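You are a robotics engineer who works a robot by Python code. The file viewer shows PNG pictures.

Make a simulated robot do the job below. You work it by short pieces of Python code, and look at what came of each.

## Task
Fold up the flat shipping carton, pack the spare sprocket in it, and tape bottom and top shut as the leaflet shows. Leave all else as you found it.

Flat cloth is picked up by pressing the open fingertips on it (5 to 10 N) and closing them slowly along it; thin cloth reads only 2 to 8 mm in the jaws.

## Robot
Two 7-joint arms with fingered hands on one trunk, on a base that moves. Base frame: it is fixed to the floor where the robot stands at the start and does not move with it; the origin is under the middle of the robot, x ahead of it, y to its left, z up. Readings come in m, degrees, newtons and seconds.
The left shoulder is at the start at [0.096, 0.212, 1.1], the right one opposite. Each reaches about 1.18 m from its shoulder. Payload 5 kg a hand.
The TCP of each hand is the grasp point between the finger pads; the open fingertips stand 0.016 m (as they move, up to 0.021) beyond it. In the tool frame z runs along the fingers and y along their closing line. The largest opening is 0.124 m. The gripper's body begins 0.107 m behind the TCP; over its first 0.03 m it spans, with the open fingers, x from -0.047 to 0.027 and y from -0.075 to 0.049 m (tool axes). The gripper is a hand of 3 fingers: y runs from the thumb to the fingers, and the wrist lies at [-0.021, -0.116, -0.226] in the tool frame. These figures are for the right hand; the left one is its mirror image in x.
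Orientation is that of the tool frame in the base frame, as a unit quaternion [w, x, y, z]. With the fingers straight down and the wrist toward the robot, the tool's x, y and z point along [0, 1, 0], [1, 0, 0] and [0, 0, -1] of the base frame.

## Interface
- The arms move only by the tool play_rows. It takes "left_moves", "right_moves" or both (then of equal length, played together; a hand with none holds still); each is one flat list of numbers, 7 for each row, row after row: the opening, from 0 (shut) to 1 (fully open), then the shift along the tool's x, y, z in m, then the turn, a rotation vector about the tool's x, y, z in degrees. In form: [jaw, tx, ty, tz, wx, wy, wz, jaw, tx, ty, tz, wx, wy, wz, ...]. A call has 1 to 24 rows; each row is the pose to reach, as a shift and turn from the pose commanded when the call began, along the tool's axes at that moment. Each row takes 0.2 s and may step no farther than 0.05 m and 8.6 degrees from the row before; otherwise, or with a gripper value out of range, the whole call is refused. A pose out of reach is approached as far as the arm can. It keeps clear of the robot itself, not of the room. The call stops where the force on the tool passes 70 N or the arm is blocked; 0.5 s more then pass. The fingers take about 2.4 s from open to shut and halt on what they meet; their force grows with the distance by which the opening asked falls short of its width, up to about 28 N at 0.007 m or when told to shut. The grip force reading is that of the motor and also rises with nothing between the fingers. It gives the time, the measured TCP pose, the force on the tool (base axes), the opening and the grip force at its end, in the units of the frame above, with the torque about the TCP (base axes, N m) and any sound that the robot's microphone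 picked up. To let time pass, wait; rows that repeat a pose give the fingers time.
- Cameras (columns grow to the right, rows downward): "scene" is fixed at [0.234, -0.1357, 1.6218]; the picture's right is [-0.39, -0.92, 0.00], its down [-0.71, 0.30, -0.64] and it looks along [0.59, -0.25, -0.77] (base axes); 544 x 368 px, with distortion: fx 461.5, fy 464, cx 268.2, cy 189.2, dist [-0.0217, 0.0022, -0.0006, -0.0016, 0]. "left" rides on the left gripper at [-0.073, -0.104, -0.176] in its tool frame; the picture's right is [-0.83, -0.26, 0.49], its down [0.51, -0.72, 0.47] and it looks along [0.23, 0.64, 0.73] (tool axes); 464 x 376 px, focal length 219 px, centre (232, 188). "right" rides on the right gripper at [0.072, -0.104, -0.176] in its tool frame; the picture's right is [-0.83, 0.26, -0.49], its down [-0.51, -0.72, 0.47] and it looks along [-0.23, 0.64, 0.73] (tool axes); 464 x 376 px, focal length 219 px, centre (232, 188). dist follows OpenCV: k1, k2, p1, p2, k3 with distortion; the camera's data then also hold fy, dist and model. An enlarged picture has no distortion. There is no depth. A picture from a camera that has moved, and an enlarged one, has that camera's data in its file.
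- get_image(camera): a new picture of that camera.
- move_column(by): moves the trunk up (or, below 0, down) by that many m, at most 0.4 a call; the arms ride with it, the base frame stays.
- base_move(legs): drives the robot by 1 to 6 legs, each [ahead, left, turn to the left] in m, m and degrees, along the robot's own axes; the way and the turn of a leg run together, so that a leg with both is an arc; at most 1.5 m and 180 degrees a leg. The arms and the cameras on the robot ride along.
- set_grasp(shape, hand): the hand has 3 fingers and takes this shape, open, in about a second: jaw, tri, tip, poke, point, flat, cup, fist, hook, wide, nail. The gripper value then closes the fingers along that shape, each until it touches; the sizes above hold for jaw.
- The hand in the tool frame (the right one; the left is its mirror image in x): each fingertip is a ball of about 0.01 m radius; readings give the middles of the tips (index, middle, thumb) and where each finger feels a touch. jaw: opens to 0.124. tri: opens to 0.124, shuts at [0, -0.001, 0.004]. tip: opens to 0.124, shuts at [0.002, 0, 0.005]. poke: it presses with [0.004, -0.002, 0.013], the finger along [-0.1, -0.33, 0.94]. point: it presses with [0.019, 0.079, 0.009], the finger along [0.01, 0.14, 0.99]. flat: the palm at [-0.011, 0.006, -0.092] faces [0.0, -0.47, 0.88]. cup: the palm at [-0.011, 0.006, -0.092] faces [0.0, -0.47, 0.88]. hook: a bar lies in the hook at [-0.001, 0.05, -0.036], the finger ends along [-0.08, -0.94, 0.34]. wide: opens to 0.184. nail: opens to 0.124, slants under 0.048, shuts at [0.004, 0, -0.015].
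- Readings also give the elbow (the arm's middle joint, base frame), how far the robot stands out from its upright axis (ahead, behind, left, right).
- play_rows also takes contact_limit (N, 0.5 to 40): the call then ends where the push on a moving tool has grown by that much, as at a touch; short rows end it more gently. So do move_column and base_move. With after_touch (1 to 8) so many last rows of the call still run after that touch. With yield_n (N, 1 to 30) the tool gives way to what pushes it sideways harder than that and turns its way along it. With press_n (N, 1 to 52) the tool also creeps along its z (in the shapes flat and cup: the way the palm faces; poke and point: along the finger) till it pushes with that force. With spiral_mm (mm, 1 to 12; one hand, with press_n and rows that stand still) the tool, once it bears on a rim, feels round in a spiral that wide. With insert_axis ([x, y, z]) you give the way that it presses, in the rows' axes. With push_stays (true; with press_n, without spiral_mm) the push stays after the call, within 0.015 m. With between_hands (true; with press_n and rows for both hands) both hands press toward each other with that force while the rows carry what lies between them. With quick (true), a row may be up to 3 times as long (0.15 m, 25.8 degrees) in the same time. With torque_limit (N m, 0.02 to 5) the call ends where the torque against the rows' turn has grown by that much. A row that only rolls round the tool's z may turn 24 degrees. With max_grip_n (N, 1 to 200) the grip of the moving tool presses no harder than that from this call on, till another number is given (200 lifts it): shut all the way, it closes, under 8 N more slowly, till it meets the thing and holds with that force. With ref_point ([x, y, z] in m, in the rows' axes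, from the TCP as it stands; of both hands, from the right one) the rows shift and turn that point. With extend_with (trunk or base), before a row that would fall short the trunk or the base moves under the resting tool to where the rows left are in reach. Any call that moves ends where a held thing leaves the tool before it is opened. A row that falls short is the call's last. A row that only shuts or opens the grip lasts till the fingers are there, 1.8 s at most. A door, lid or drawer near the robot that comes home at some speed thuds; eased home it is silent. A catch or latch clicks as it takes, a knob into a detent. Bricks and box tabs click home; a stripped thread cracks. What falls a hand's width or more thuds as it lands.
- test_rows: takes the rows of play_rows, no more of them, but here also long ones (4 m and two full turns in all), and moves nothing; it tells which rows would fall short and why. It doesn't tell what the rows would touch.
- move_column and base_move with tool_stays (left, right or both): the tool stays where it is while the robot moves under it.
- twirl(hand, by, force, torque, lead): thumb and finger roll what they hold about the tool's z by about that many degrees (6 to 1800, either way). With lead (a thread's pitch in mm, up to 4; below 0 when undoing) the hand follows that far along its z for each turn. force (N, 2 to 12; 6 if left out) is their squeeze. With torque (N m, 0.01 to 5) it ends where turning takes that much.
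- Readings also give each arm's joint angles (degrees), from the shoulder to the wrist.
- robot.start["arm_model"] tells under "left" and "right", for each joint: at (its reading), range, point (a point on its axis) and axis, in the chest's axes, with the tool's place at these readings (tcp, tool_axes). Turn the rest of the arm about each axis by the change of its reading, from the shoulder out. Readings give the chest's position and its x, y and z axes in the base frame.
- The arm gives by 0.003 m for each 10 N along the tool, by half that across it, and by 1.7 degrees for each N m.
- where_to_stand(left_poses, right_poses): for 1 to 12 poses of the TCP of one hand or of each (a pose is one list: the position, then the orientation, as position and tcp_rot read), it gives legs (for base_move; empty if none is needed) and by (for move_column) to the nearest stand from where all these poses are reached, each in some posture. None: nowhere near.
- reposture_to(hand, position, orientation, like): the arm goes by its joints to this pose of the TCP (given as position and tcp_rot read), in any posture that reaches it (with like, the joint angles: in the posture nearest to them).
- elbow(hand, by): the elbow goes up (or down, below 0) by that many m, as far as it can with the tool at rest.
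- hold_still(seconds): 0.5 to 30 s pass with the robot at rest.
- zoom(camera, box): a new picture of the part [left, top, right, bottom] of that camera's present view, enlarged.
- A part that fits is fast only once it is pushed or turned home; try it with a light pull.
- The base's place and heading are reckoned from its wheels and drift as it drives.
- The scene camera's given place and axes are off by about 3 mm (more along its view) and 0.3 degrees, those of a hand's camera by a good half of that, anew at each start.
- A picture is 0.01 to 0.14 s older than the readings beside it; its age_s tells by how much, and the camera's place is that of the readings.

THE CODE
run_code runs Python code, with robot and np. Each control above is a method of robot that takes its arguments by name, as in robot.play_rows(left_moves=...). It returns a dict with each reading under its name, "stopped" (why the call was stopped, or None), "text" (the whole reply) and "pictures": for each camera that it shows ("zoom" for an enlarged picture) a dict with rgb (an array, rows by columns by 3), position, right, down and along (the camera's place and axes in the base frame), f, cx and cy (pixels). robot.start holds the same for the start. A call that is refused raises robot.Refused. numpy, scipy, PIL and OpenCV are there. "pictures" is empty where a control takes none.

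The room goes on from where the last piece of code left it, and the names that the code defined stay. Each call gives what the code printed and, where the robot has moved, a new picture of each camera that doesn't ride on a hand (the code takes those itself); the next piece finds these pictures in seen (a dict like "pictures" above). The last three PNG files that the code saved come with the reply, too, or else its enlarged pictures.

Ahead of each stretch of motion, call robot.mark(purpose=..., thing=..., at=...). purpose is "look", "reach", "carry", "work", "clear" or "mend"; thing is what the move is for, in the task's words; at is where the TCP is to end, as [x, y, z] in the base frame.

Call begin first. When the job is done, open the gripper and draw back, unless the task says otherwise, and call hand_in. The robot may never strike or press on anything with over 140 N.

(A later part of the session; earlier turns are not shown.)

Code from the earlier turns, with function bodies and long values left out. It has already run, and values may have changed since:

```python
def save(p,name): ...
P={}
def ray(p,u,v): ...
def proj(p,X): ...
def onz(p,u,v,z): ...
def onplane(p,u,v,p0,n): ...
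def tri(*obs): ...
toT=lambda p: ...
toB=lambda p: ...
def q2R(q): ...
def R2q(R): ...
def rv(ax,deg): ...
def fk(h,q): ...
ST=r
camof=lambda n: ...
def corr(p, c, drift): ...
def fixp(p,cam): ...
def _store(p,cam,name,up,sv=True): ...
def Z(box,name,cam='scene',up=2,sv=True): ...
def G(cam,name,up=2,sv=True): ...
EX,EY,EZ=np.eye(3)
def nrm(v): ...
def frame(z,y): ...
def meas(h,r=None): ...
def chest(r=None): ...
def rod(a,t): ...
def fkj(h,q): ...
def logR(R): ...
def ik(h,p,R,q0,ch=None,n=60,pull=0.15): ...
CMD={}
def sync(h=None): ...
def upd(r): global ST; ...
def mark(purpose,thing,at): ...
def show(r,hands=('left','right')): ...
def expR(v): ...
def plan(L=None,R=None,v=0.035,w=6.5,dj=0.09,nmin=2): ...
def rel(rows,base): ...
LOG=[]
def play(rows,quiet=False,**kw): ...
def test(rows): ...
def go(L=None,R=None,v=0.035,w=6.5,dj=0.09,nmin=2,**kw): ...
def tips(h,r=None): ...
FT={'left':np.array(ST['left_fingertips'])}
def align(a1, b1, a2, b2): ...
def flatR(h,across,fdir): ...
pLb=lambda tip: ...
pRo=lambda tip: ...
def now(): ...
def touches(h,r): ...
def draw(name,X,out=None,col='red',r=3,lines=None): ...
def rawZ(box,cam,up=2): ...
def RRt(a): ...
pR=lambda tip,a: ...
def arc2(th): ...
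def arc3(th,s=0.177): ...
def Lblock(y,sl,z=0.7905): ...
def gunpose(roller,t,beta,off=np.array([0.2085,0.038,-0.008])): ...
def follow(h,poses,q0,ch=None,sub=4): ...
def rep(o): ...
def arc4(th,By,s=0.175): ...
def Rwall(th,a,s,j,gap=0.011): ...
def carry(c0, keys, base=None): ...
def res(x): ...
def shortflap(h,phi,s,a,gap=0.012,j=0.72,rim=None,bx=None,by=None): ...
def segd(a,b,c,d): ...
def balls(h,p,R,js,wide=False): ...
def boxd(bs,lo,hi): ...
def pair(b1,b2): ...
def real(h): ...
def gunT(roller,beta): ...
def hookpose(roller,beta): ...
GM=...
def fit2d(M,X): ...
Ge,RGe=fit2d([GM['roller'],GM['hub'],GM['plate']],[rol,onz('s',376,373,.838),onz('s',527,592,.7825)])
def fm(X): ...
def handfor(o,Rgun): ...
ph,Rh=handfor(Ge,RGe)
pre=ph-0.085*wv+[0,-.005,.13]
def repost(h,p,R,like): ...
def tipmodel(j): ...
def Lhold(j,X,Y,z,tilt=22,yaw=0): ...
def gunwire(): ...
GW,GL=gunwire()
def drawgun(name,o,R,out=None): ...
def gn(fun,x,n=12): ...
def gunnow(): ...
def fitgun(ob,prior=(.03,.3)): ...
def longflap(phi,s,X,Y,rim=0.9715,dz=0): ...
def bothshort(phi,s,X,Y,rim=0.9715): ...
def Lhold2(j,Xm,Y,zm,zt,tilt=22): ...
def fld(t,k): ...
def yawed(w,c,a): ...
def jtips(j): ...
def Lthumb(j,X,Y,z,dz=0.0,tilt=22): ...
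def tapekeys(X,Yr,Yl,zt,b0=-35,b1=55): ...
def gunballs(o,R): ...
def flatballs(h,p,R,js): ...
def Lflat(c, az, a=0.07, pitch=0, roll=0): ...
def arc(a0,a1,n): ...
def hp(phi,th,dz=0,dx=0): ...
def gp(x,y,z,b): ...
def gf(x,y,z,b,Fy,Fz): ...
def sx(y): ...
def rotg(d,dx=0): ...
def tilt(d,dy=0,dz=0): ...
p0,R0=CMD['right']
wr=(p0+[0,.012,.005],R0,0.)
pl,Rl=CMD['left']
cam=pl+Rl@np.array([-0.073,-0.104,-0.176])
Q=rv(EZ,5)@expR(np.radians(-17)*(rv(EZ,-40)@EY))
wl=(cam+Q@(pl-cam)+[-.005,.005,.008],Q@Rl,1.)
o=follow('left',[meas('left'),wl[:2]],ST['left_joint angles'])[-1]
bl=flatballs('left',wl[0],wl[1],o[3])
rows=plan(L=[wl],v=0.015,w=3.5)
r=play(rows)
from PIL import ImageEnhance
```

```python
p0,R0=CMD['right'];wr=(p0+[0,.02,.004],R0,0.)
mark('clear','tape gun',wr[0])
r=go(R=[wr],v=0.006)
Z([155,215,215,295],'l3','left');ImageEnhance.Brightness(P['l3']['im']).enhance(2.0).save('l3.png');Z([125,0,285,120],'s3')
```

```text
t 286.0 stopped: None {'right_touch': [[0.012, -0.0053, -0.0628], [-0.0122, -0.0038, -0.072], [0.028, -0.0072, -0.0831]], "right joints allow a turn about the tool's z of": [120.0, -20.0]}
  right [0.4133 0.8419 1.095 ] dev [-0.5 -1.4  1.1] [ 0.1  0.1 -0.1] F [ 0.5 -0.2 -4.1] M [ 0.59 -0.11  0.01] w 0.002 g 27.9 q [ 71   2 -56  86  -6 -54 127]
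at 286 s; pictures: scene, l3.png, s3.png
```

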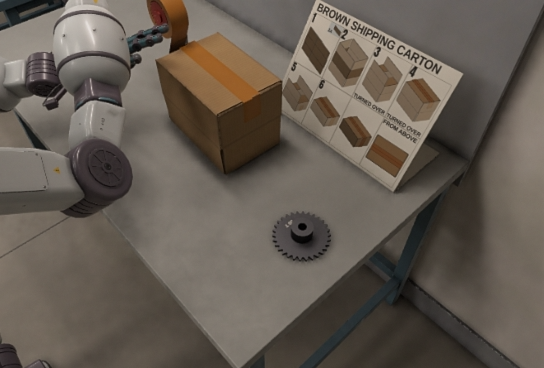

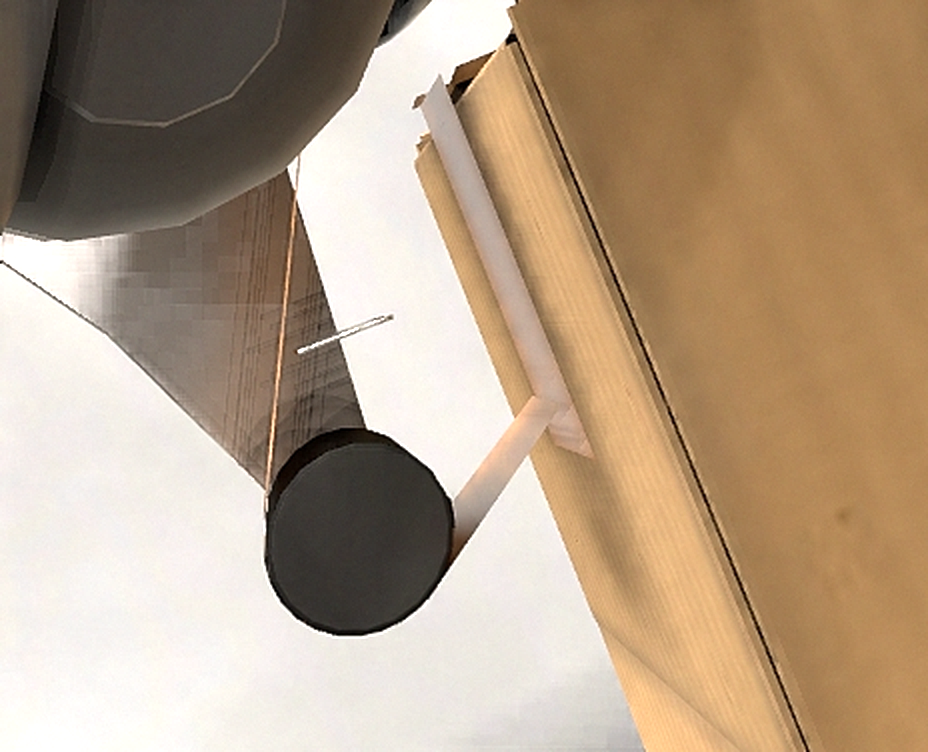

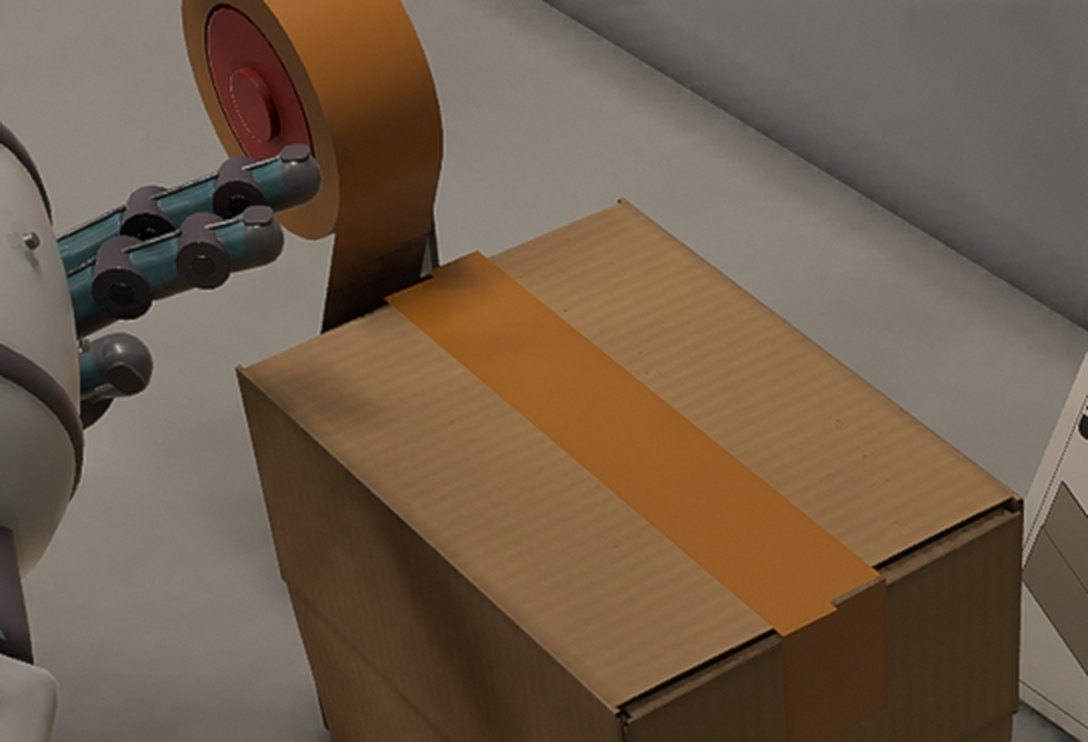

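```python
bl_=onplane('l3',392,317,[.3465,0,0],EX);ro=onplane('l3',360,535,[.3465,0,0],EX);S_=onplane('l3',560,408,[.35,0,0],EX);print(bl_,ro,S_,onplane('l3',593,457,[.35,0,0],EX),onplane('l3',440,75,[.35,0,0],EX))
ca=np.array([.306,.565,.9735]);pl,Rl=CMD['left']
wl=[(*Lflat(ca+[0,0,.012],-40,0,-17,-6),1.),(*Lflat(ca+[0,0,-.008],-40,0,-16,-6),1.)]
p0,R0=CMD['right'];d=np.array([0,.638+.006,.952])-bl_;d[0]=0
wr=[(p0+d*[0,.5,.9],R0,0.),(p0+d,R0,0.)]
mark('work','carton, held still for the cut',wl[-1][0])
r=go(L=wl,R=wr,v=0.012,w=3)
mark('work','tape, cut with the blade',wr[-1][0])
r=go(R=[(p0+d+[0,-.016,.002],R0,0.)],v=0.004);show(r,['left'])
G('left','l1');Z([125,0,285,120],'s3')
```

```text
[0.3465 0.6567 0.9432] [0.3465 0.6705 0.9188] [0.35   0.6399 0.9221] [0.35   0.6382 0.914 ] [0.35   0.6383 0.9717]
t 288.9 stopped: None {'left_touch': [[-0.0161, 0.1123, -0.0287], [0.0161, 0.0946, -0.0514], None], 'right_touch': [[0.0113, -0.0048, -0.062], [-0.0118, -0.0042, -0.072], [0.0283, -0.0075, -0.0832]], "left joints allow a turn about the tool's z of": [120.0, -60.0], "right joints allow a turn about the tool's z of": [120.0, -70.0]}
  left [0.2452 0.61   0.8719] dev [0.3 2.7 2.4] [-0.2 -0.5 -0.4] F [ 0.4 -0.8 14.3] M [-0.24 -0.59 -0.05] w 0.0 g 0.1 q [ 42  44 -47 108  22  -8  30]
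  right [0.414  0.8299 1.1048] dev [ 0.2 -0.7  2.1] [ 0.1  0.1 -0.1] F [ 0.  -0.2 -3.6] M [ 0.56 -0.15 -0.04] w 0.002 g 28.5 q [ 71   4 -55  88  -5 -55 126]
t 290.6 stopped: None {'left_touch': [[-0.0156, 0.112, -0.0263], [0.016, 0.0908, -0.051], None], 'right_touch': [[0.0118, -0.0046, -0.0632], [-0.0122, -0.0032, -0.0718], [0.0295, -0.0059, -0.0828]], "right joints allow a turn about the tool's z of": [120.0, -80.0], 'heard': 'snap'}
  right [0.4144 0.8156 1.1071] dev [0.7 1.  2.4] [ 0.8 -0.  -0.3] F [ 0.4  4.3 -2.3] M [ 0.94 -0.13 -0.17] w 0.002 g 27.7 q [ 70   5 -54  89  -4 -55 126]
t 290.6 stopped: None {'left_touch': [[-0.0156, 0.112, -0.0263], [0.016, 0.0908, -0.051], None], 'right_touch': [[0.0118, -0.0046, -0.0632], [-0.0122, -0.0032, -0.0718], [0.0295, -0.0059, -0.0828]], "right joints allow a turn about the tool's z of": [120.0, -80.0], 'heard': 'snap'}
  left [0.2454 0.6107 0.875 ] dev [0.4 3.4 5.5] [-0.1 -1.  -0.1] F [-0.6 -0.6 18.1] M [-0.18 -0.77  0.03] w 0.1189 g 0.1 q [ 42  44 -46 108  21  -8  30]
at 291 s; pictures: scene, l1.png, s3.png
```

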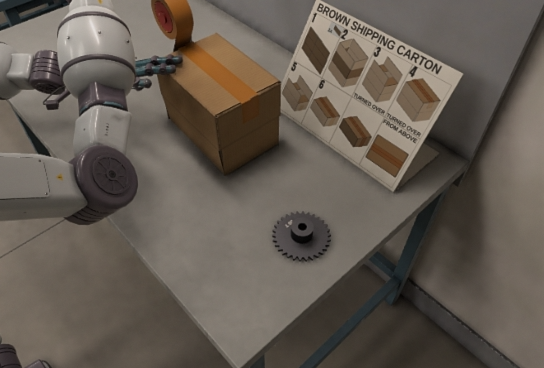

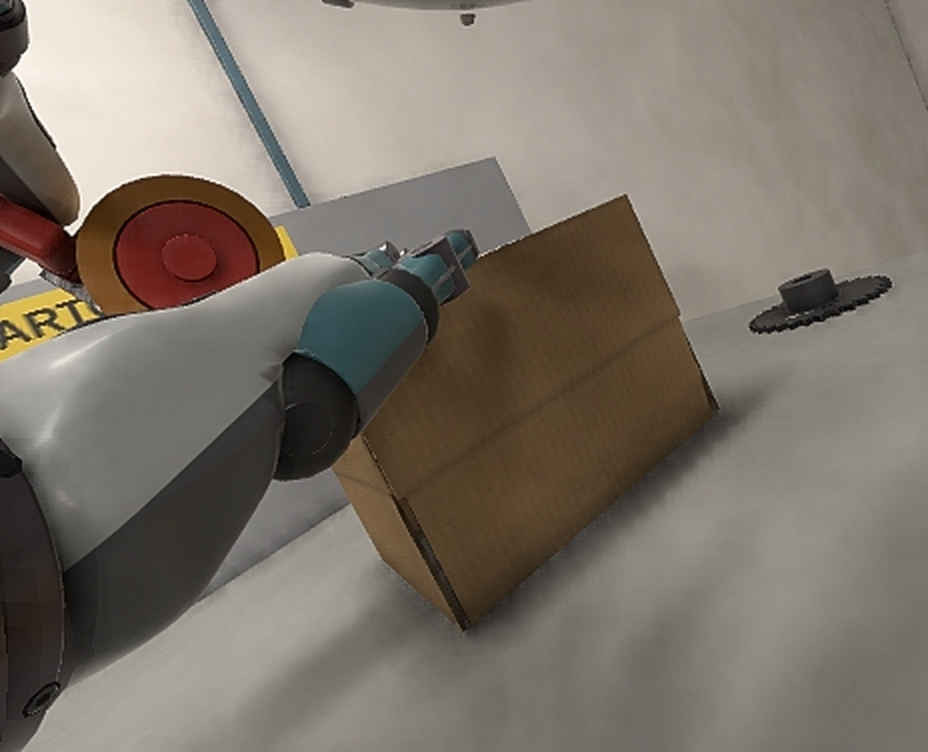

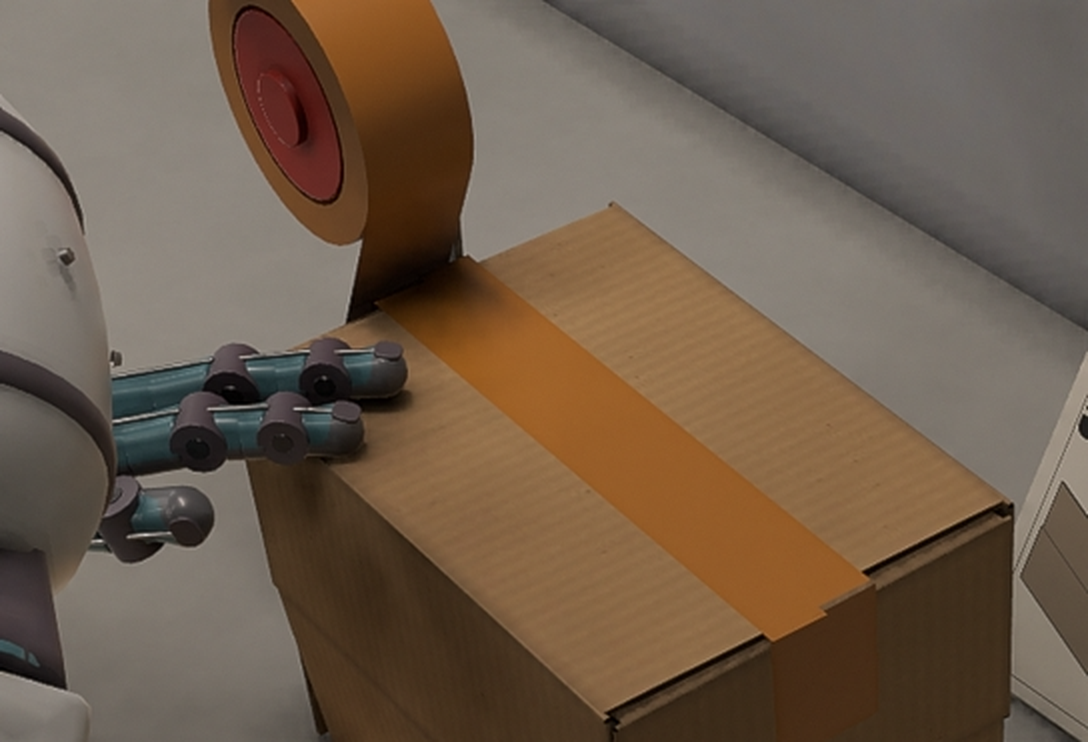

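```python
p0,R0=CMD['right']
wr=[(p0+[0,.025,.002],R0,0.),(p0+[0,.04,.02],R0,0.)]
pl,Rl=CMD['left']
wl=[(pl+[0,0,.001],Rl,1.),(*Lflat([.262,.62,1.045],-38,0,-26,-6),1.)]
mark('clear','tape gun',wr[-1][0])
r=go(L=wl,R=wr,v=0.012,w=3)
G('left','l1');Z([140,190,240,300],'l3','left');ImageEnhance.Brightness(P['l3']['im']).enhance(1.8).save('l3.png')
for i in (15,17,19,21,33,34,37,38): print(i,fld(LOG[i],'left_joint angles'),fld(LOG[i],'right_joint angles'))
print(ph,Rh,pre,Ge,RGe)
```

```text
t 293.3 stopped: None {'right_touch': [[0.0115, -0.0053, -0.0632], [-0.0118, -0.0033, -0.0717], [0.0289, -0.0085, -0.0831]], "left joints allow a turn about the tool's z of": [130.0, -80.0], "right joints allow a turn about the tool's z of": [110.0, -20.0]}
  left [0.2144 0.6525 0.9336] dev [ 0.9  3.3 -4. ] [ 0.5  0.6 -0.3] F [-0.6 -1.1  0.6] M [-0.03  0.02  0.04] w 0.1189 g 0.1 q [ 31  46 -34 116  19  -4  30]
  right [0.4139 0.8534 1.1258] dev [ 0.1 -1.2  1.1] [-0.1  0.1 -0.1] F [-0.2  0.2 -4.3] M [ 0.61 -0.2   0.  ] w 0.0018 g 28.1 q [ 73   1 -55  86  -5 -57 126]
15 [83.0, 65.3, -89.4, 91.9, 134.0, -52.1, 88.9] [43.1, 38.2, -30.6, 90.9, 103.4, -71.1, 103.7]
17 [34.9, 43.6, -24.1, 88.9, 140.4, -35.6, -6.3] [32.8, 24.1, -13.0, 92.3, 106.6, -41.5, 12.6]
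19 [38.9, 41.2, -25.7, 82.9, 140.2, -37.9, -7.3] [36.1, 21.9, -13.0, 86.2, 107.5, -43.6, 9.5]
21 [66.1, 36.8, -33.3, 78.6, 104.8, -80.8, -67.5] [64.3, 22.2, -26.4, 78.9, 90.5, -84.7, -61.9]
33 [92.4, 27.2, -53.2, 104.5, 43.6, -103.1, 56.2] [21.4, 100.1, -34.4, 94.0, 154.1, -19.5, -25.2]
34 [91.8, 27.2, -53.4, 104.4, 43.5, -102.8, 56.2] [27.3, 19.2, 29.1, 96.9, 24.9, -89.0, 156.1]
37 [91.8, 27.2, -53.4, 104.4, 43.5, -102.8, 56.2] [30.1, 20.3, 29.3, 98.4, 25.1, -93.3, 156.8]
38 [91.8, 27.2, -53.4, 104.4, 43.5, -102.8, 56.2] [34.5, 29.2, 1.7, 107.5, 73.6, -24.1, 77.7]
[ 0.1961 -0.0483  0.786 ] [[-0.0341 -0.4708  0.8816]
 [-0.9994  0.0161 -0.0301]
 [ 0.     -0.8821 -0.4711]] [ 0.1127 -0.0695  0.916 ] [0.1212 0.178  0.8095] [[-0.1916  0.9815 -0.    ]
 [ 0.9815  0.1916 -0.    ]
 [ 0.     -0.     -1.    ]]
at 293 s; pictures: scene, l1.png, l3.png
```

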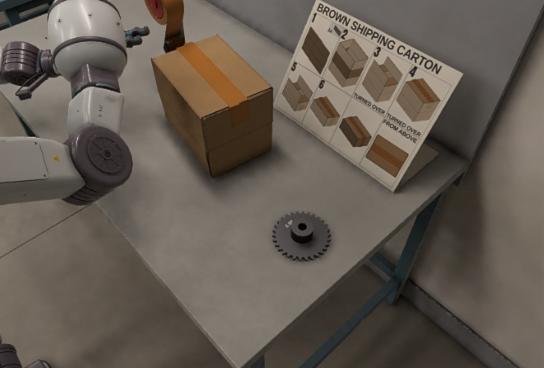

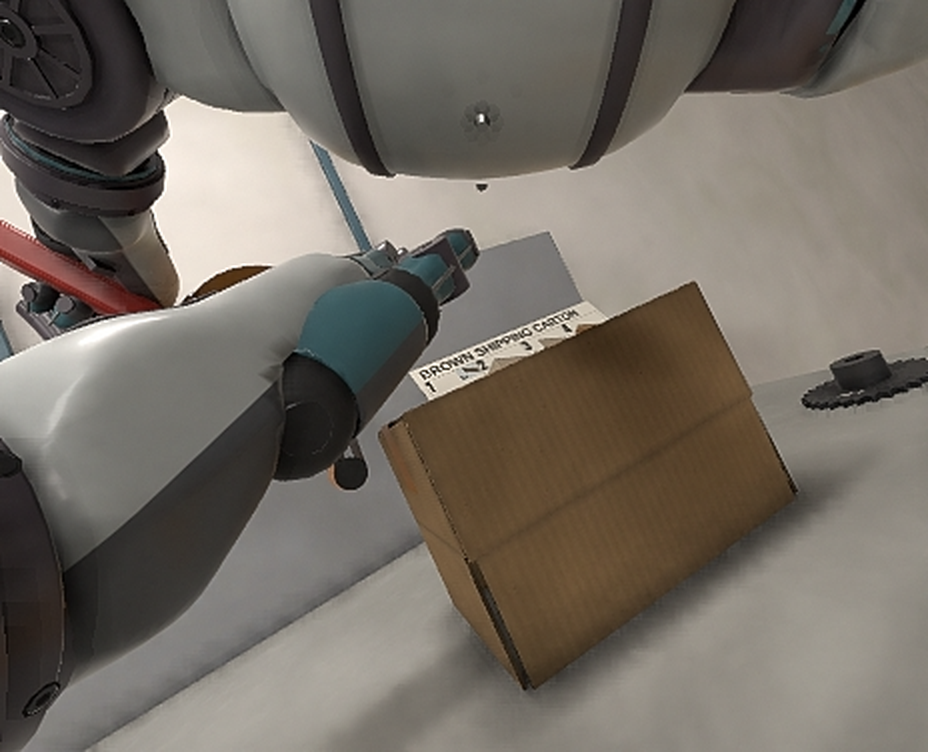

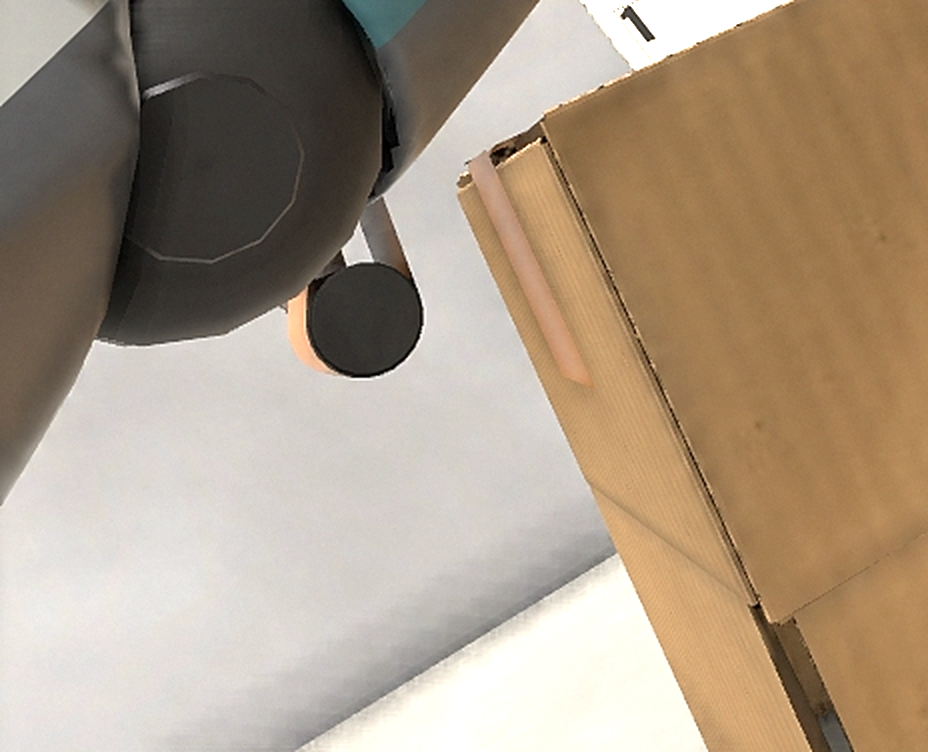

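```python
Z([135,0,215,60],'s3');G('right','r1');Z([140,20,320,180],'s4')
o,Rg_=gunnow();drawgun('s3',o,Rg_,'s5');drawgun('r1',o,Rg_,'r5')
```

```text
at 293 s; pictures: s4.png, s5.png, r5.png
```

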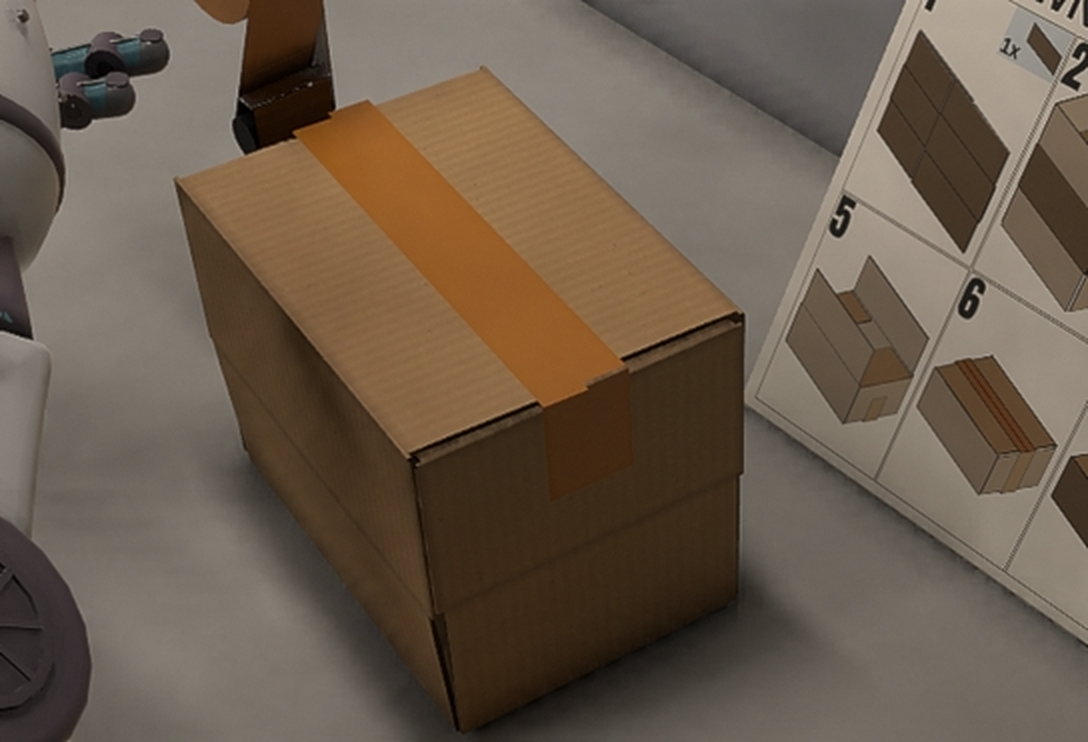

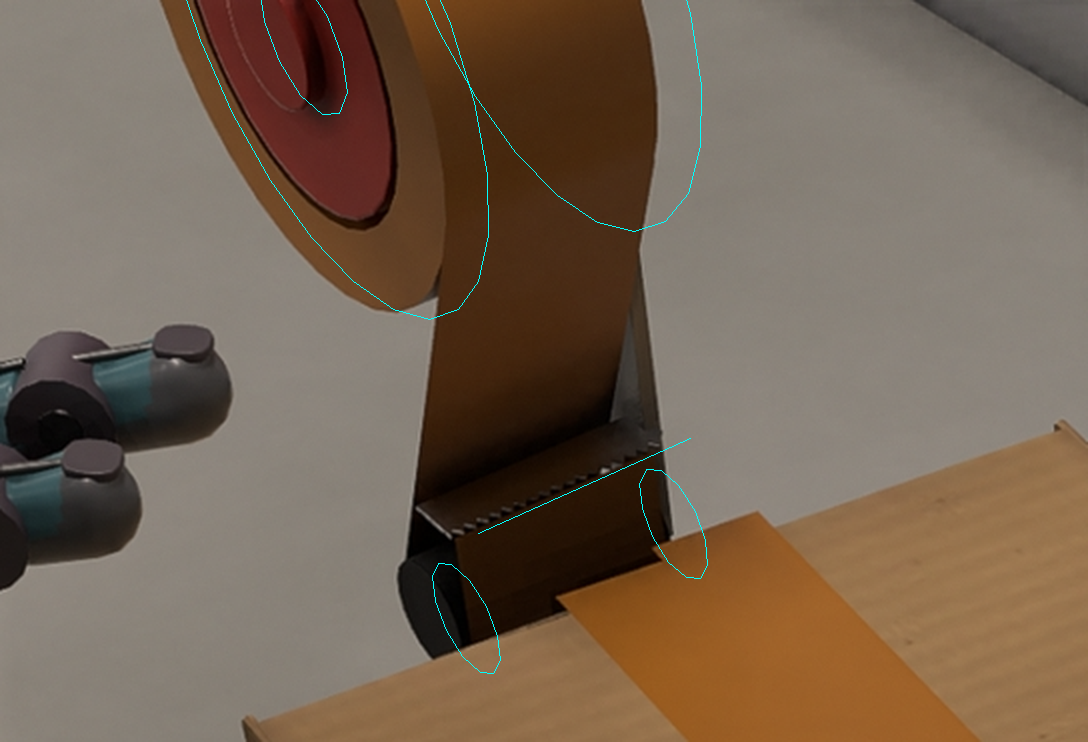

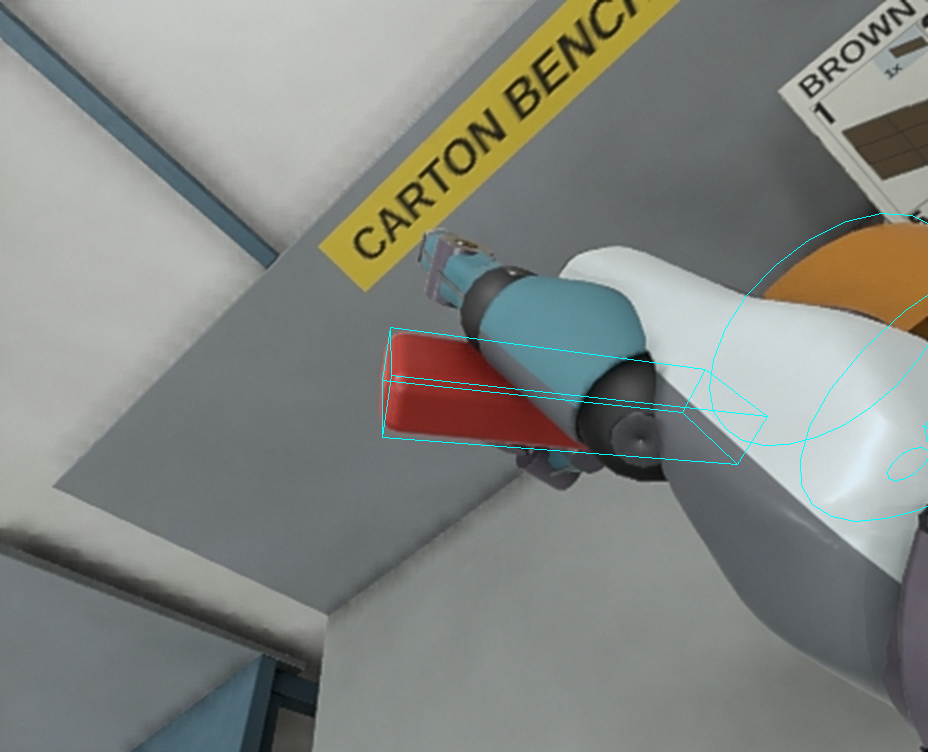

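```python
o0,R0_=gunnow();ue=np.ravel(proj('r1',o0+R0_@GM['end']))
o,Rg_=fitgun([('roller','s3',431,613),('roller','l3',365,320),('blade','s3',452,537),('hub','s3',266,37),('end','r1',ue[0],ue[1])],prior=(.02,.05))
pr,Rr=meas('right');GT=Rr.T@Rg_;GO=Rr.T@(o-pr);print(o,Rg_.round(3))
C=[onz('s4',*uv,.9735) for uv in [(176,179),(412,457),(741,314),(483,67)]];print(np.round(C,4),np.mean(C,0))
print('yaw',np.degrees(np.arctan2(-(C[0]-C[1])[0],(C[0]-C[1])[1])),np.degrees(np.arctan2((C[2]-C[1])[1],(C[2]-C[1])[0])))
sync()
Rup=gunT(0,5);dG=logR(RGe@Rup.T)
keys=[([.375,.695,1.01],gunT(0,28)),([.35,.55,1.03],gunT(0,14)),([.30,.36,1.035],Rup),([.22,.26,1.0],expR(.35*dG)@Rup),([.15,.20,.94],expR(.75*dG)@Rup),(Ge+[0,0,.05],RGe)]
wr=[(*handfor(o_,R_),0.) for o_,R_ in keys];print([w[0].round(3).tolist() for w in wr],ph,np.degrees(logR(wr[-1][1]@Rh.T)))
rowsR=plan(R=wr,v=0.04,w=6)['right'];oo=follow('right',[meas('right')]+[x[:2] for x in rowsR],ST['right_joint angles'],sub=1)[1:]
BOX=([.25,.365,.78],[.47,.65,.975]);TAB=([0,0,.7],[.75,1.4,.78]);SPR=([.22,.06,.78],[.35,.19,.817])
for (p_,R_,j_),x in list(zip(rowsR,oo))[::2]:
    b=balls('right',p_,R_,x[3]);gpts=[(v,0) for v in (GW@(R_@GT).T+p_+R_@GO)]
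    print(x[0].round(0),'err %.3f'%x[1],[int(1000*boxd(b,*B)) for B in(BOX,TAB,SPR)],[int(1000*boxd(gpts,*B)) for B in(BOX,TAB,SPR)])
```

```text
shift [-0.0033  0.0059 -0.0014] turn [ 1.2 -0.7 -1.8] res mm [1.4 1.6 1.1 2.  1.5]
[0.3717 0.6811 0.9508] [[-0.018  0.038  0.999]
 [-0.598  0.801 -0.041]
 [-0.802 -0.598  0.009]]
[[0.2811 0.6457 0.9735]
 [0.2396 0.3891 0.9735]
 [0.4194 0.3641 0.9735]
 [0.4636 0.6204 0.9735]] [0.3509 0.5048 0.9735]
yaw -9.191821953839671 -7.903520359397792
[[0.412, 0.84, 1.209], [0.387, 0.643, 1.258], [0.337, 0.416, 1.275], [0.354, 0.19, 1.198], [0.289, 0.003, 1.001], [0.202, -0.055, 0.823]] [ 0.1961 -0.0483  0.786 ] [10.2373 -1.7555 -7.5626]
[ 72.  -0. -52.  87.  -4. -57. 123.] err 0.000 [121, 169, 297] [20, 167, 503]
[ 74.   1. -49.  90.   1. -56. 124.] err 0.000 [142, 184, 295] [44, 216, 528]
[ 71.   4. -43.  96.   5. -55. 123.] err 0.000 [148, 167, 280] [38, 231, 504]
[ 65.   9. -35. 104.  11. -54. 119.] err 0.000 [152, 143, 268] [42, 237, 443]
[ 60.  13. -27. 109.  19. -53. 115.] err 0.000 [161, 131, 274] [44, 239, 387]
[ 56.  17. -19. 114.  28. -53. 111.] err 0.000 [184, 133, 286] [47, 242, 334]
[ 52.  21. -11. 117.  37. -53. 107.] err 0.000 [212, 147, 288] [49, 244, 287]
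[ 49.  23.  -3. 117.  42. -55. 108.] err 0.000 [238, 157, 289] [49, 239, 251]
[ 47.  21.   4. 117.  40. -62. 114.] err 0.000 [243, 157, 290] [61, 226, 219]
[ 46.  19.  10. 115.  38. -68. 120.] err 0.000 [246, 157, 287] [81, 209, 191]
[ 46.  18.  15. 113.  35. -73. 125.] err 0.000 [256, 154, 282] [101, 197, 171]
[ 46.  17.  20. 111.  32. -79. 130.] err 0.000 [274, 154, 273] [122, 185, 155]
[ 45.  15.  25. 110.  29. -85. 135.] err 0.000 [295, 156, 229] [147, 168, 138]
[ 44.  14.  29. 107.  26. -90. 139.] err 0.000 [305, 158, 179] [168, 148, 125]
[ 44.  12.  34. 104.  22. -94. 142.] err 0.000 [309, 155, 134] [181, 129, 113]
[ 45.   9.  39. 101.  17. -98. 143.] err 0.000 [311, 99, 96] [194, 104, 97]
[  46.    5.   47.   98.   11. -101.  143.] err 0.000 [312, 43, 84] [208, 72, 82]
[  49.    2.   53.   95.    4. -102.  139.] err 0.000 [304, 23, 95] [215, 53, 84]
at 293 s; pictures: none, as the robot has not moved
```

```python
def endgrip(h,c,yaw,psi,gap=0.0,off=(0,0),tilt=0,half=0.1335):
    # c: middle of the box body; psi: closing line below forward; off: (forward, up) of the grip on the wall; gap<0 squeezes
    sg=1 if h=='right' else -1;Qy=rv(EZ,yaw);z=sg*EY;y=rv(EY,psi)@EX;R_=frame(z,y)
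    R_=R_@rv(EY,tilt*sg)
    pt=np.array([off[0],-sg*(half+gap),off[1]])
    return (np.array(c)+Qy@(pt-z*0.0105-R_@[0,0,.004]),Qy@R_)
CB=np.array([.351,.505,.9225]);yw=-8.6
def seq(h):
    return [endgrip(h,CB,yw,0,.05),endgrip(h,CB,yw,0),endgrip(h,[.35,.505,.96],-4,35),endgrip(h,[.35,.505,.94],0,65),endgrip(h,[.35,.505,.873],0,90),
            endgrip(h,[.35,.505,.873],0,15,.015,(0,.02)),endgrip(h,[.35,.505,.895],0,45,0,(0.01,.017)),endgrip(h,[.35,.505,.83],0,105,0,(0.02,0))]
for h,q0 in(('left',ST['left_joint angles']),('left',[35,44,-24,89,140,-36,90]),('right',[43,38,-30,91,103,-71,104]),('right',[49,2,53,95,4,-102,139])):
    S=seq(h);o=follow(h,([meas(h)] if q0 is ST['left_joint angles'] else [])+S,q0,sub=8)[-len(S):];print(h)
    for (p_,R_),x in zip(S,o): print('  ',x[0].round(0),'err %.3f m %d'%(x[1],x[2]),'wr',x[3][5].round(2),'elb',x[3][3].round(2),'tab',int(1000*boxd(balls(h,p_,R_,x[3]),*TAB)),'spr',int(1000*boxd(balls(h,p_,R_,x[3]),*SPR)))
```

```text
left
   [ 85.  42. -99.  63.  30.  46. 134.] err 0.000 m 38 wr [0.3  0.94 0.9 ] elb [-0.05  1.07  1.14] tab 59 spr 524
   [ 84.  41. -97.  67.  30.  41. 131.] err 0.000 m 40 wr [0.29 0.89 0.9 ] elb [-0.05  1.06  1.13] tab 59 spr 475
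   [ 111.   43. -129.   83.   42.   27.  161.] err 0.000 m 10 wr [0.27 0.89 1.01] elb [-0.02  1.08  1.28] tab 127 spr 481
   [ 127.   29. -147.   86.   55.   35.  172.] err 0.250 m 0 wr [0.29 0.81 1.1 ] elb [0.02 0.99 1.4 ] tab 98 spr 475
   [ 126.   22. -147.   81.   54.   46.  172.] err 0.522 m 0 wr [0.32 0.75 1.1 ] elb [0.05 0.93 1.39] tab 27 spr 468
   [  86.   47. -103.   79.   45.   28.  129.] err 0.000 m 42 wr [0.23 0.89 0.9 ] elb [-0.07  1.1   1.15] tab 60 spr 488
   [ 111.   39. -135.   82.   47.   26.  167.] err 0.000 m 5 wr [0.26 0.88 0.98] elb [-0.01  1.06  1.28] tab 75 spr 473
   [ 121.   18. -147.   71.   52.   54.  172.] err 0.635 m 0 wr [0.35 0.74 1.06] elb [0.06 0.9  1.35] tab -13 spr 468
left
   [ 50.  16.  -3.  63. 105. -65.   3.] err 0.000 m 39 wr [0.3  0.94 0.9 ] elb [-0.14  0.91  0.92] tab 46 spr 524
   [ 48.  14.  -6.  67. 103. -61.   4.] err 0.000 m 36 wr [0.29 0.89 0.9 ] elb [-0.15  0.89  0.91] tab 41 spr 475
   [ 49.  27. -20.  83.  88. -57.  61.] err 0.000 m 49 wr [0.27 0.89 1.01] elb [-0.16  0.98  0.94] tab 116 spr 481
   [ 56.  34. -31.  83.  89. -64.  93.] err 0.000 m 51 wr [0.28 0.88 1.04] elb [-0.13  1.03  0.99] tab 98 spr 475
   [ 64.  33. -44.  69. 101. -72. 103.] err 0.000 m 42 wr [0.33 0.88 0.99] elb [-0.09  1.02  1.02] tab 27 spr 468
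   [ 41.  23. -15.  79.  99. -46.  27.] err 0.000 m 45 wr [0.23 0.89 0.9 ] elb [-0.21  0.96  0.9 ] tab 39 spr 488
   [ 49.  28. -23.  82.  86. -55.  71.] err 0.000 m 51 wr [0.26 0.88 0.98] elb [-0.16  0.99  0.94] tab 75 spr 473
   [ 69.  26. -47.  51. 104. -82. 104.] err 0.000 m 32 wr [0.38 0.88 0.95] elb [-0.05  0.96  1.03] tab -13 spr 468
right
   [ 36.  19.   7.  80. 101. -56.   9.] err 0.000 m 41 wr [0.17 0.1  0.9 ] elb [-0.26  0.2   0.88] tab 30 spr 34
   [ 36.  17.   4.  82.  99. -52.  11.] err 0.000 m 39 wr [0.18 0.15 0.9 ] elb [-0.26  0.22  0.87] tab 26 spr 30
   [ 43.  31. -10.  86.  89. -59.  60.] err 0.000 m 53 wr [0.22 0.14 1.01] elb [-0.22  0.12  0.93] tab 113 spr 108
   [ 57.  37. -27.  75.  97. -71.  82.] err 0.000 m 43 wr [0.28 0.13 1.04] elb [-0.16  0.08  1.01] tab 98 spr 93
   [ 66.  37. -44.  60. 106. -80.  92.] err 0.000 m 35 wr [0.33 0.13 0.99] elb [-0.11  0.09  1.04] tab 27 spr 44
   [ 44.  25.  -6.  70. 103. -59.  21.] err 0.000 m 47 wr [0.23 0.12 0.9 ] elb [-0.21  0.16  0.92] tab 46 spr 23
   [ 50.  31. -16.  74.  92. -65.  60.] err 0.000 m 50 wr [0.26 0.13 0.98] elb [-0.18  0.12  0.96] tab 75 spr 67
   [ 74.  28. -48.  38. 107. -91.  93.] err 0.000 m 24 wr [0.38 0.13 0.95] elb [-0.05  0.15  1.06] tab -13 spr 19
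right
   [ 36.  17.   9.  80.  99. -57.  10.] err 0.000 m 40 wr [0.17 0.1  0.9 ] elb [-0.26  0.21  0.87] tab 28 spr 34
   [ 36.  17.   4.  82.  99. -52.  11.] err 0.000 m 39 wr [0.18 0.15 0.9 ] elb [-0.26  0.22  0.87] tab 26 spr 30
   [ 43.  31. -10.  86.  89. -59.  60.] err 0.000 m 53 wr [0.22 0.14 1.01] elb [-0.22  0.12  0.93] tab 113 spr 108
   [ 57.  37. -27.  75.  97. -71.  82.] err 0.000 m 43 wr [0.28 0.13 1.04] elb [-0.16  0.08  1.01] tab 98 spr 93
   [ 66.  37. -44.  60. 106. -80.  92.] err 0.000 m 35 wr [0.33 0.13 0.99] elb [-0.11  0.09  1.04] tab 27 spr 44
   [ 44.  25.  -6.  70. 103. -59.  21.] err 0.000 m 47 wr [0.23 0.12 0.9 ] elb [-0.21  0.16  0.92] tab 46 spr 23
   [ 50.  31. -16.  74.  92. -65.  60.] err 0.000 m 50 wr [0.26 0.13 0.98] elb [-0.18  0.12  0.96] tab 75 spr 67
   [ 74.  28. -48.  38. 107. -91.  93.] err 0.000 m 24 wr [0.38 0.13 0.95] elb [-0.05  0.15  1.06] tab -13 spr 19
at 293 s; pictures: none, as the robot has not moved
```

```python
def endgrip(h,c,yaw,psi,gap=0.0,off=(0,0),tilt=15,half=0.1335,j=.33):
    sg=1 if h=='right' else -1;Qy=rv(EZ,yaw);z=sg*EY;y=rv(EY,psi)@EX;R_=frame(z,y)@rv(EY,-tilt*sg)
    pt=np.array([off[0],-sg*(half+gap),off[1]])
    return (np.array(c)+Qy@(pt-z*0.0105-R_@[0,0,.004]),Qy@R_,j)
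pre_l=endgrip('left',CB,yw,-20,.06)
pl,Rl=CMD['left']
v1=Lflat([.27,.70,1.02],-38,0,-10,-6);v2=Lflat([.40,.75,1.0],-35,0,-2,-35)
print(np.degrees(logR(pre_l[1]@Rl.T)),np.degrees(logR(v2[1]@Rl.T)))
wl=[(pl+[0,.01,-.005],Rl,1.),(*v1,1.),(*v2,1.),(pre_l[0],pre_l[1],1.)]
rowsL=plan(L=wl,v=0.025,w=5)['left'];n=len(rowsR);k0=n-len(rowsL)-3;print(len(rowsL),n)
rowsL=[(pl,Rl,1.)]*k0+rowsL+[rowsL[-1]]*3
ol=follow('left',[meas('left')]+[x[:2] for x in rowsL],ST['left_joint angles'],sub=1)[1:]
for i in range(k0-1,n,2):
    p_,R_,j_=rowsL[i];x=ol[i];b=flatballs('left',p_,R_,x[3]);pr_,Rr_,_=rowsR[i];br=balls('right',pr_,Rr_,oo[i][3])+gunballs(pr_+Rr_@GO,Rr_@GT)
    print(i,x[0].round(0),'err %.3f'%x[1],[int(1000*boxd(b,*B)) for B in(BOX,TAB)],int(1000*pair(b,br)))
test({'left':rowsL,'right':rowsR})
```

```text
[-38.7998  45.8732 -17.1513] [-9.2387 35.2032 -3.6711]
19 35
12 [ 31.  47. -34. 115.  19.  -3.  30.] err 0.000 [38, 126] 179
14 [ 31.  50. -34. 115.  21.  -3.  31.] err 0.000 [35, 136] 248
16 [ 36.  61. -39. 118.  27.  -7.  35.] err 0.000 [47, 175] 293
18 [ 48.  68. -51. 117.  37.  -7.  37.] err 0.000 [58, 195] 293
20 [ 78.  69. -84. 110.  52.   2.  39.] err 0.000 [72, 197] 293
22 [  99.   65. -107.  101.   39.   11.   68.] err 0.000 [81, 195] 293
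24 [  97.   61. -106.   92.   25.   19.   91.] err 0.000 [86, 181] 293
26 [ 89.  57. -97.  84.  20.  27. 102.] err 0.000 [81, 150] 293
28 [ 84.  51. -91.  75.  20.  35. 109.] err 0.000 [66, 115] 293
30 [ 81.  45. -88.  67.  21.  41. 113.] err 0.000 [51, 82] 293
32 [ 80.  45. -87.  66.  20.  42. 114.] err 0.000 [49, 77] 293
34 [ 79.  45. -86.  66.  19.  42. 114.] err 0.000 [49, 77] 293
test 35 rows: every row is in reach
left fingertips at the last pose, as now bent (base frame): [[1.364, -0.418, 0.986], [1.37, -0.439, 0.96], [1.37, -0.355, 1.008]]
right fingertips at the last pose, as now bent (base frame): [[0.516, -0.366, 0.853], [0.537, -0.353, 0.861], [0.471, -0.347, 0.782]]
at 293 s; pictures: scene
```

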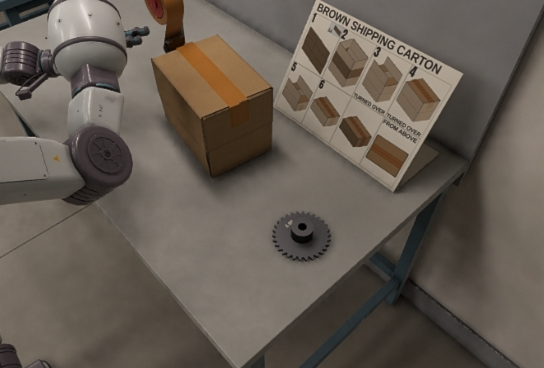

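```python
c_,C_=chest();js=fkj('left',ST['left_joint angles'])[2]@C_.T+c_;bl=flatballs('left',*meas('left'),js)
print([int(1000*pair(bl,balls('right',p_,R_,x[3])+[(v,0.002) for v in (GW@(R_@GT).T+p_+R_@GO)])) for (p_,R_,j_),x in list(zip(rowsR,oo))[:14]])
mark('carry','tape gun',rowsR[-1][0])
r=play({'right':rowsR})
G('right','r1');Z([230,200,400,368],'s3');o,Rg_=gunnow();print(o);drawgun('s3',o,Rg_,'s5');drawgun('r1',o,Rg_,'r5')
```

```text
[34, 51, 67, 67, 55, 48, 47, 58, 77, 102, 131, 161, 192, 222]
t 301.7 stopped: None {'right_touch': [[0.0126, -0.0059, -0.0626], [-0.0125, -0.0043, -0.0729], [0.0271, -0.0095, -0.084]], "right joints allow a turn about the tool's z of": [50.0, -270.0]}
  right [ 0.2057 -0.0537  0.824 ] dev [3.4 1.1 1. ] [-0.7 -0.   0.1] F [-0.8  0.6 -4.6] M [-0.47 -0.47 -0.07] w 0.0017 g 28.2 q [ 34  18  33  96  27 -95 162]
[0.1243 0.1794 0.8578]
at 302 s; pictures: scene, s3.png, s5.png, r5.png
```

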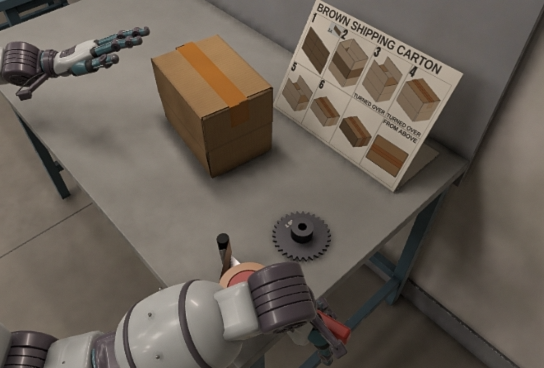

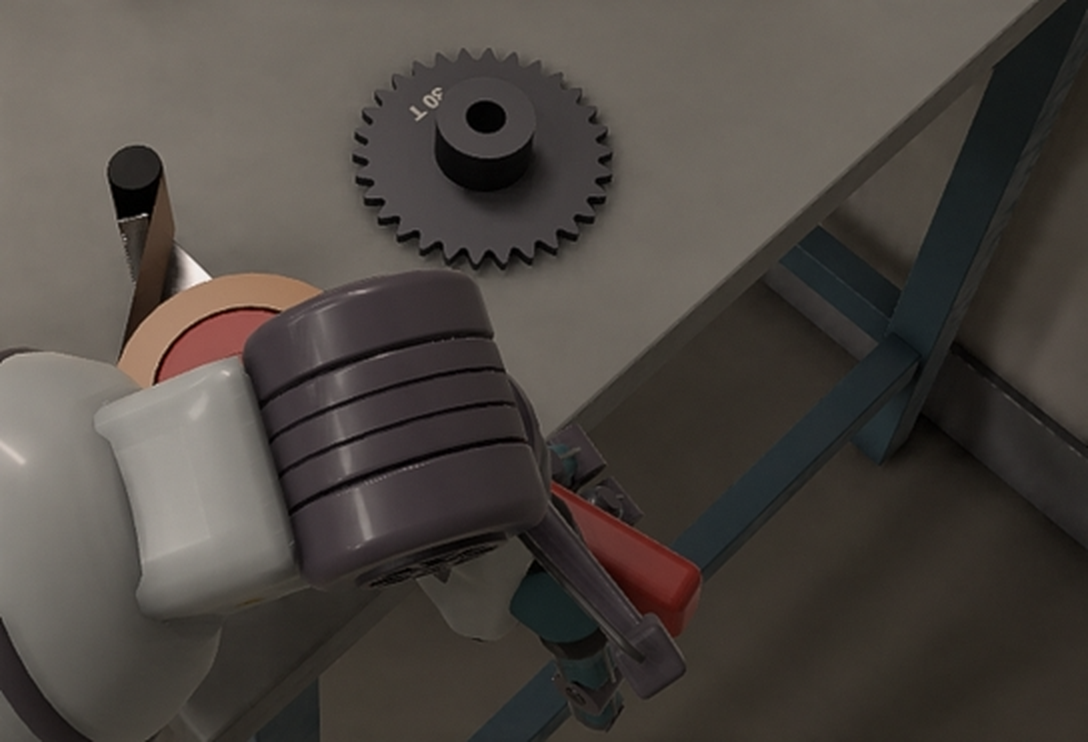

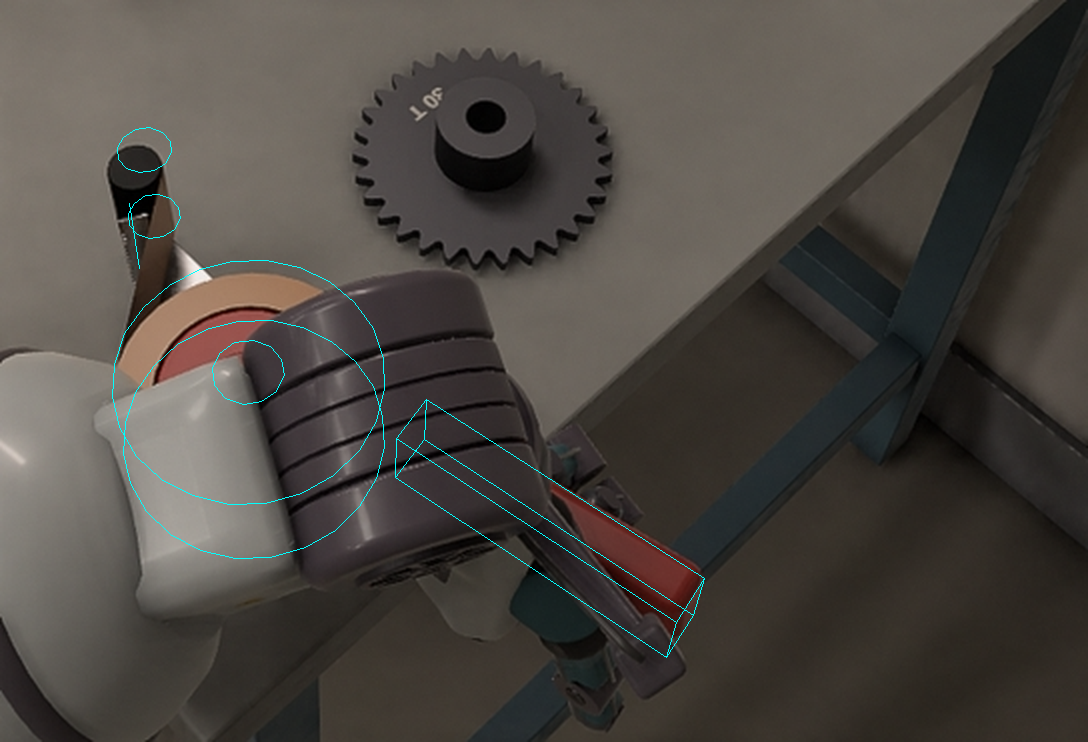

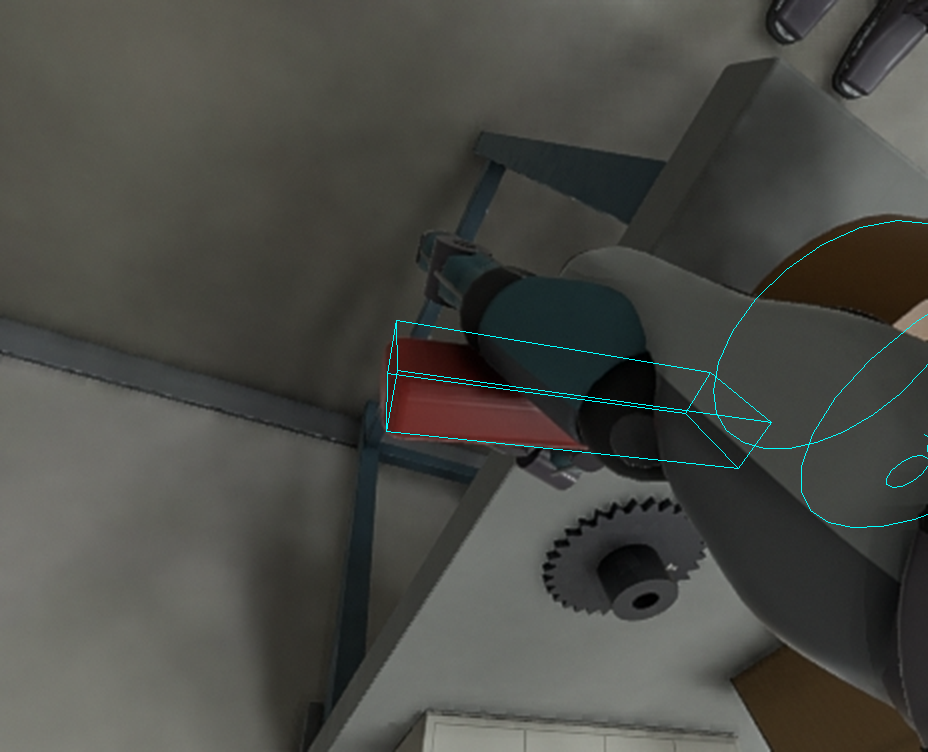

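```python
o0,R0_=gunnow();pm,Rm=meas('right');piv=o0+R0_@np.array([-.24,-.033,0]);print(piv)
Q=expR(np.radians(-2.3)*R0_[:,1]);print('roller after lift',piv+Q@(o0-piv))
if (piv+Q@(o0-piv))[2]<o0[2]: Q=Q.T
sync('right');d=np.array([-.002,0,.8095-piv[2]]);w=(piv+Q@(pm-piv)+d,Q@Rm,0.)
print(w[0],tips('right')+d)
mark('carry','tape gun',w[0])
r=go(R=[(w[0]+[0,0,.012],w[1],0.),w],v=0.008);print(touches('right',r))
Z([200,200,370,368],'s3')
```

```text
[ 0.1382 -0.0624  0.8606]
roller after lift [0.1243 0.1791 0.8481]
[ 0.2034 -0.0523  0.7727] [[ 0.1543 -0.0614  0.8044]
 [ 0.1484 -0.0375  0.8109]
 [ 0.1224 -0.0977  0.7341]]
t 303.8 stopped: None {'right_touch': [[0.0122, -0.0064, -0.0629], [-0.0113, -0.0041, -0.0736], [0.0276, -0.0075, -0.0826]], "right joints allow a turn about the tool's z of": [70.0, -320.0]}
  right [ 0.2014 -0.0528  0.77  ] dev [-2.  -0.6 -2.7] [0.9 0.4 0.1] F [-0.4 -0.1 -1.9] M [-0.35 -0.2  -0.01] w 0.0017 g 27.4 q [ 33  17  34  90  28 -92 160]
[[0.1467, -0.0637, 0.8022], [0.1401, -0.04, 0.8104], [0.1273, -0.078, 0.809]]
at 304 s; pictures: scene, s3.png
```

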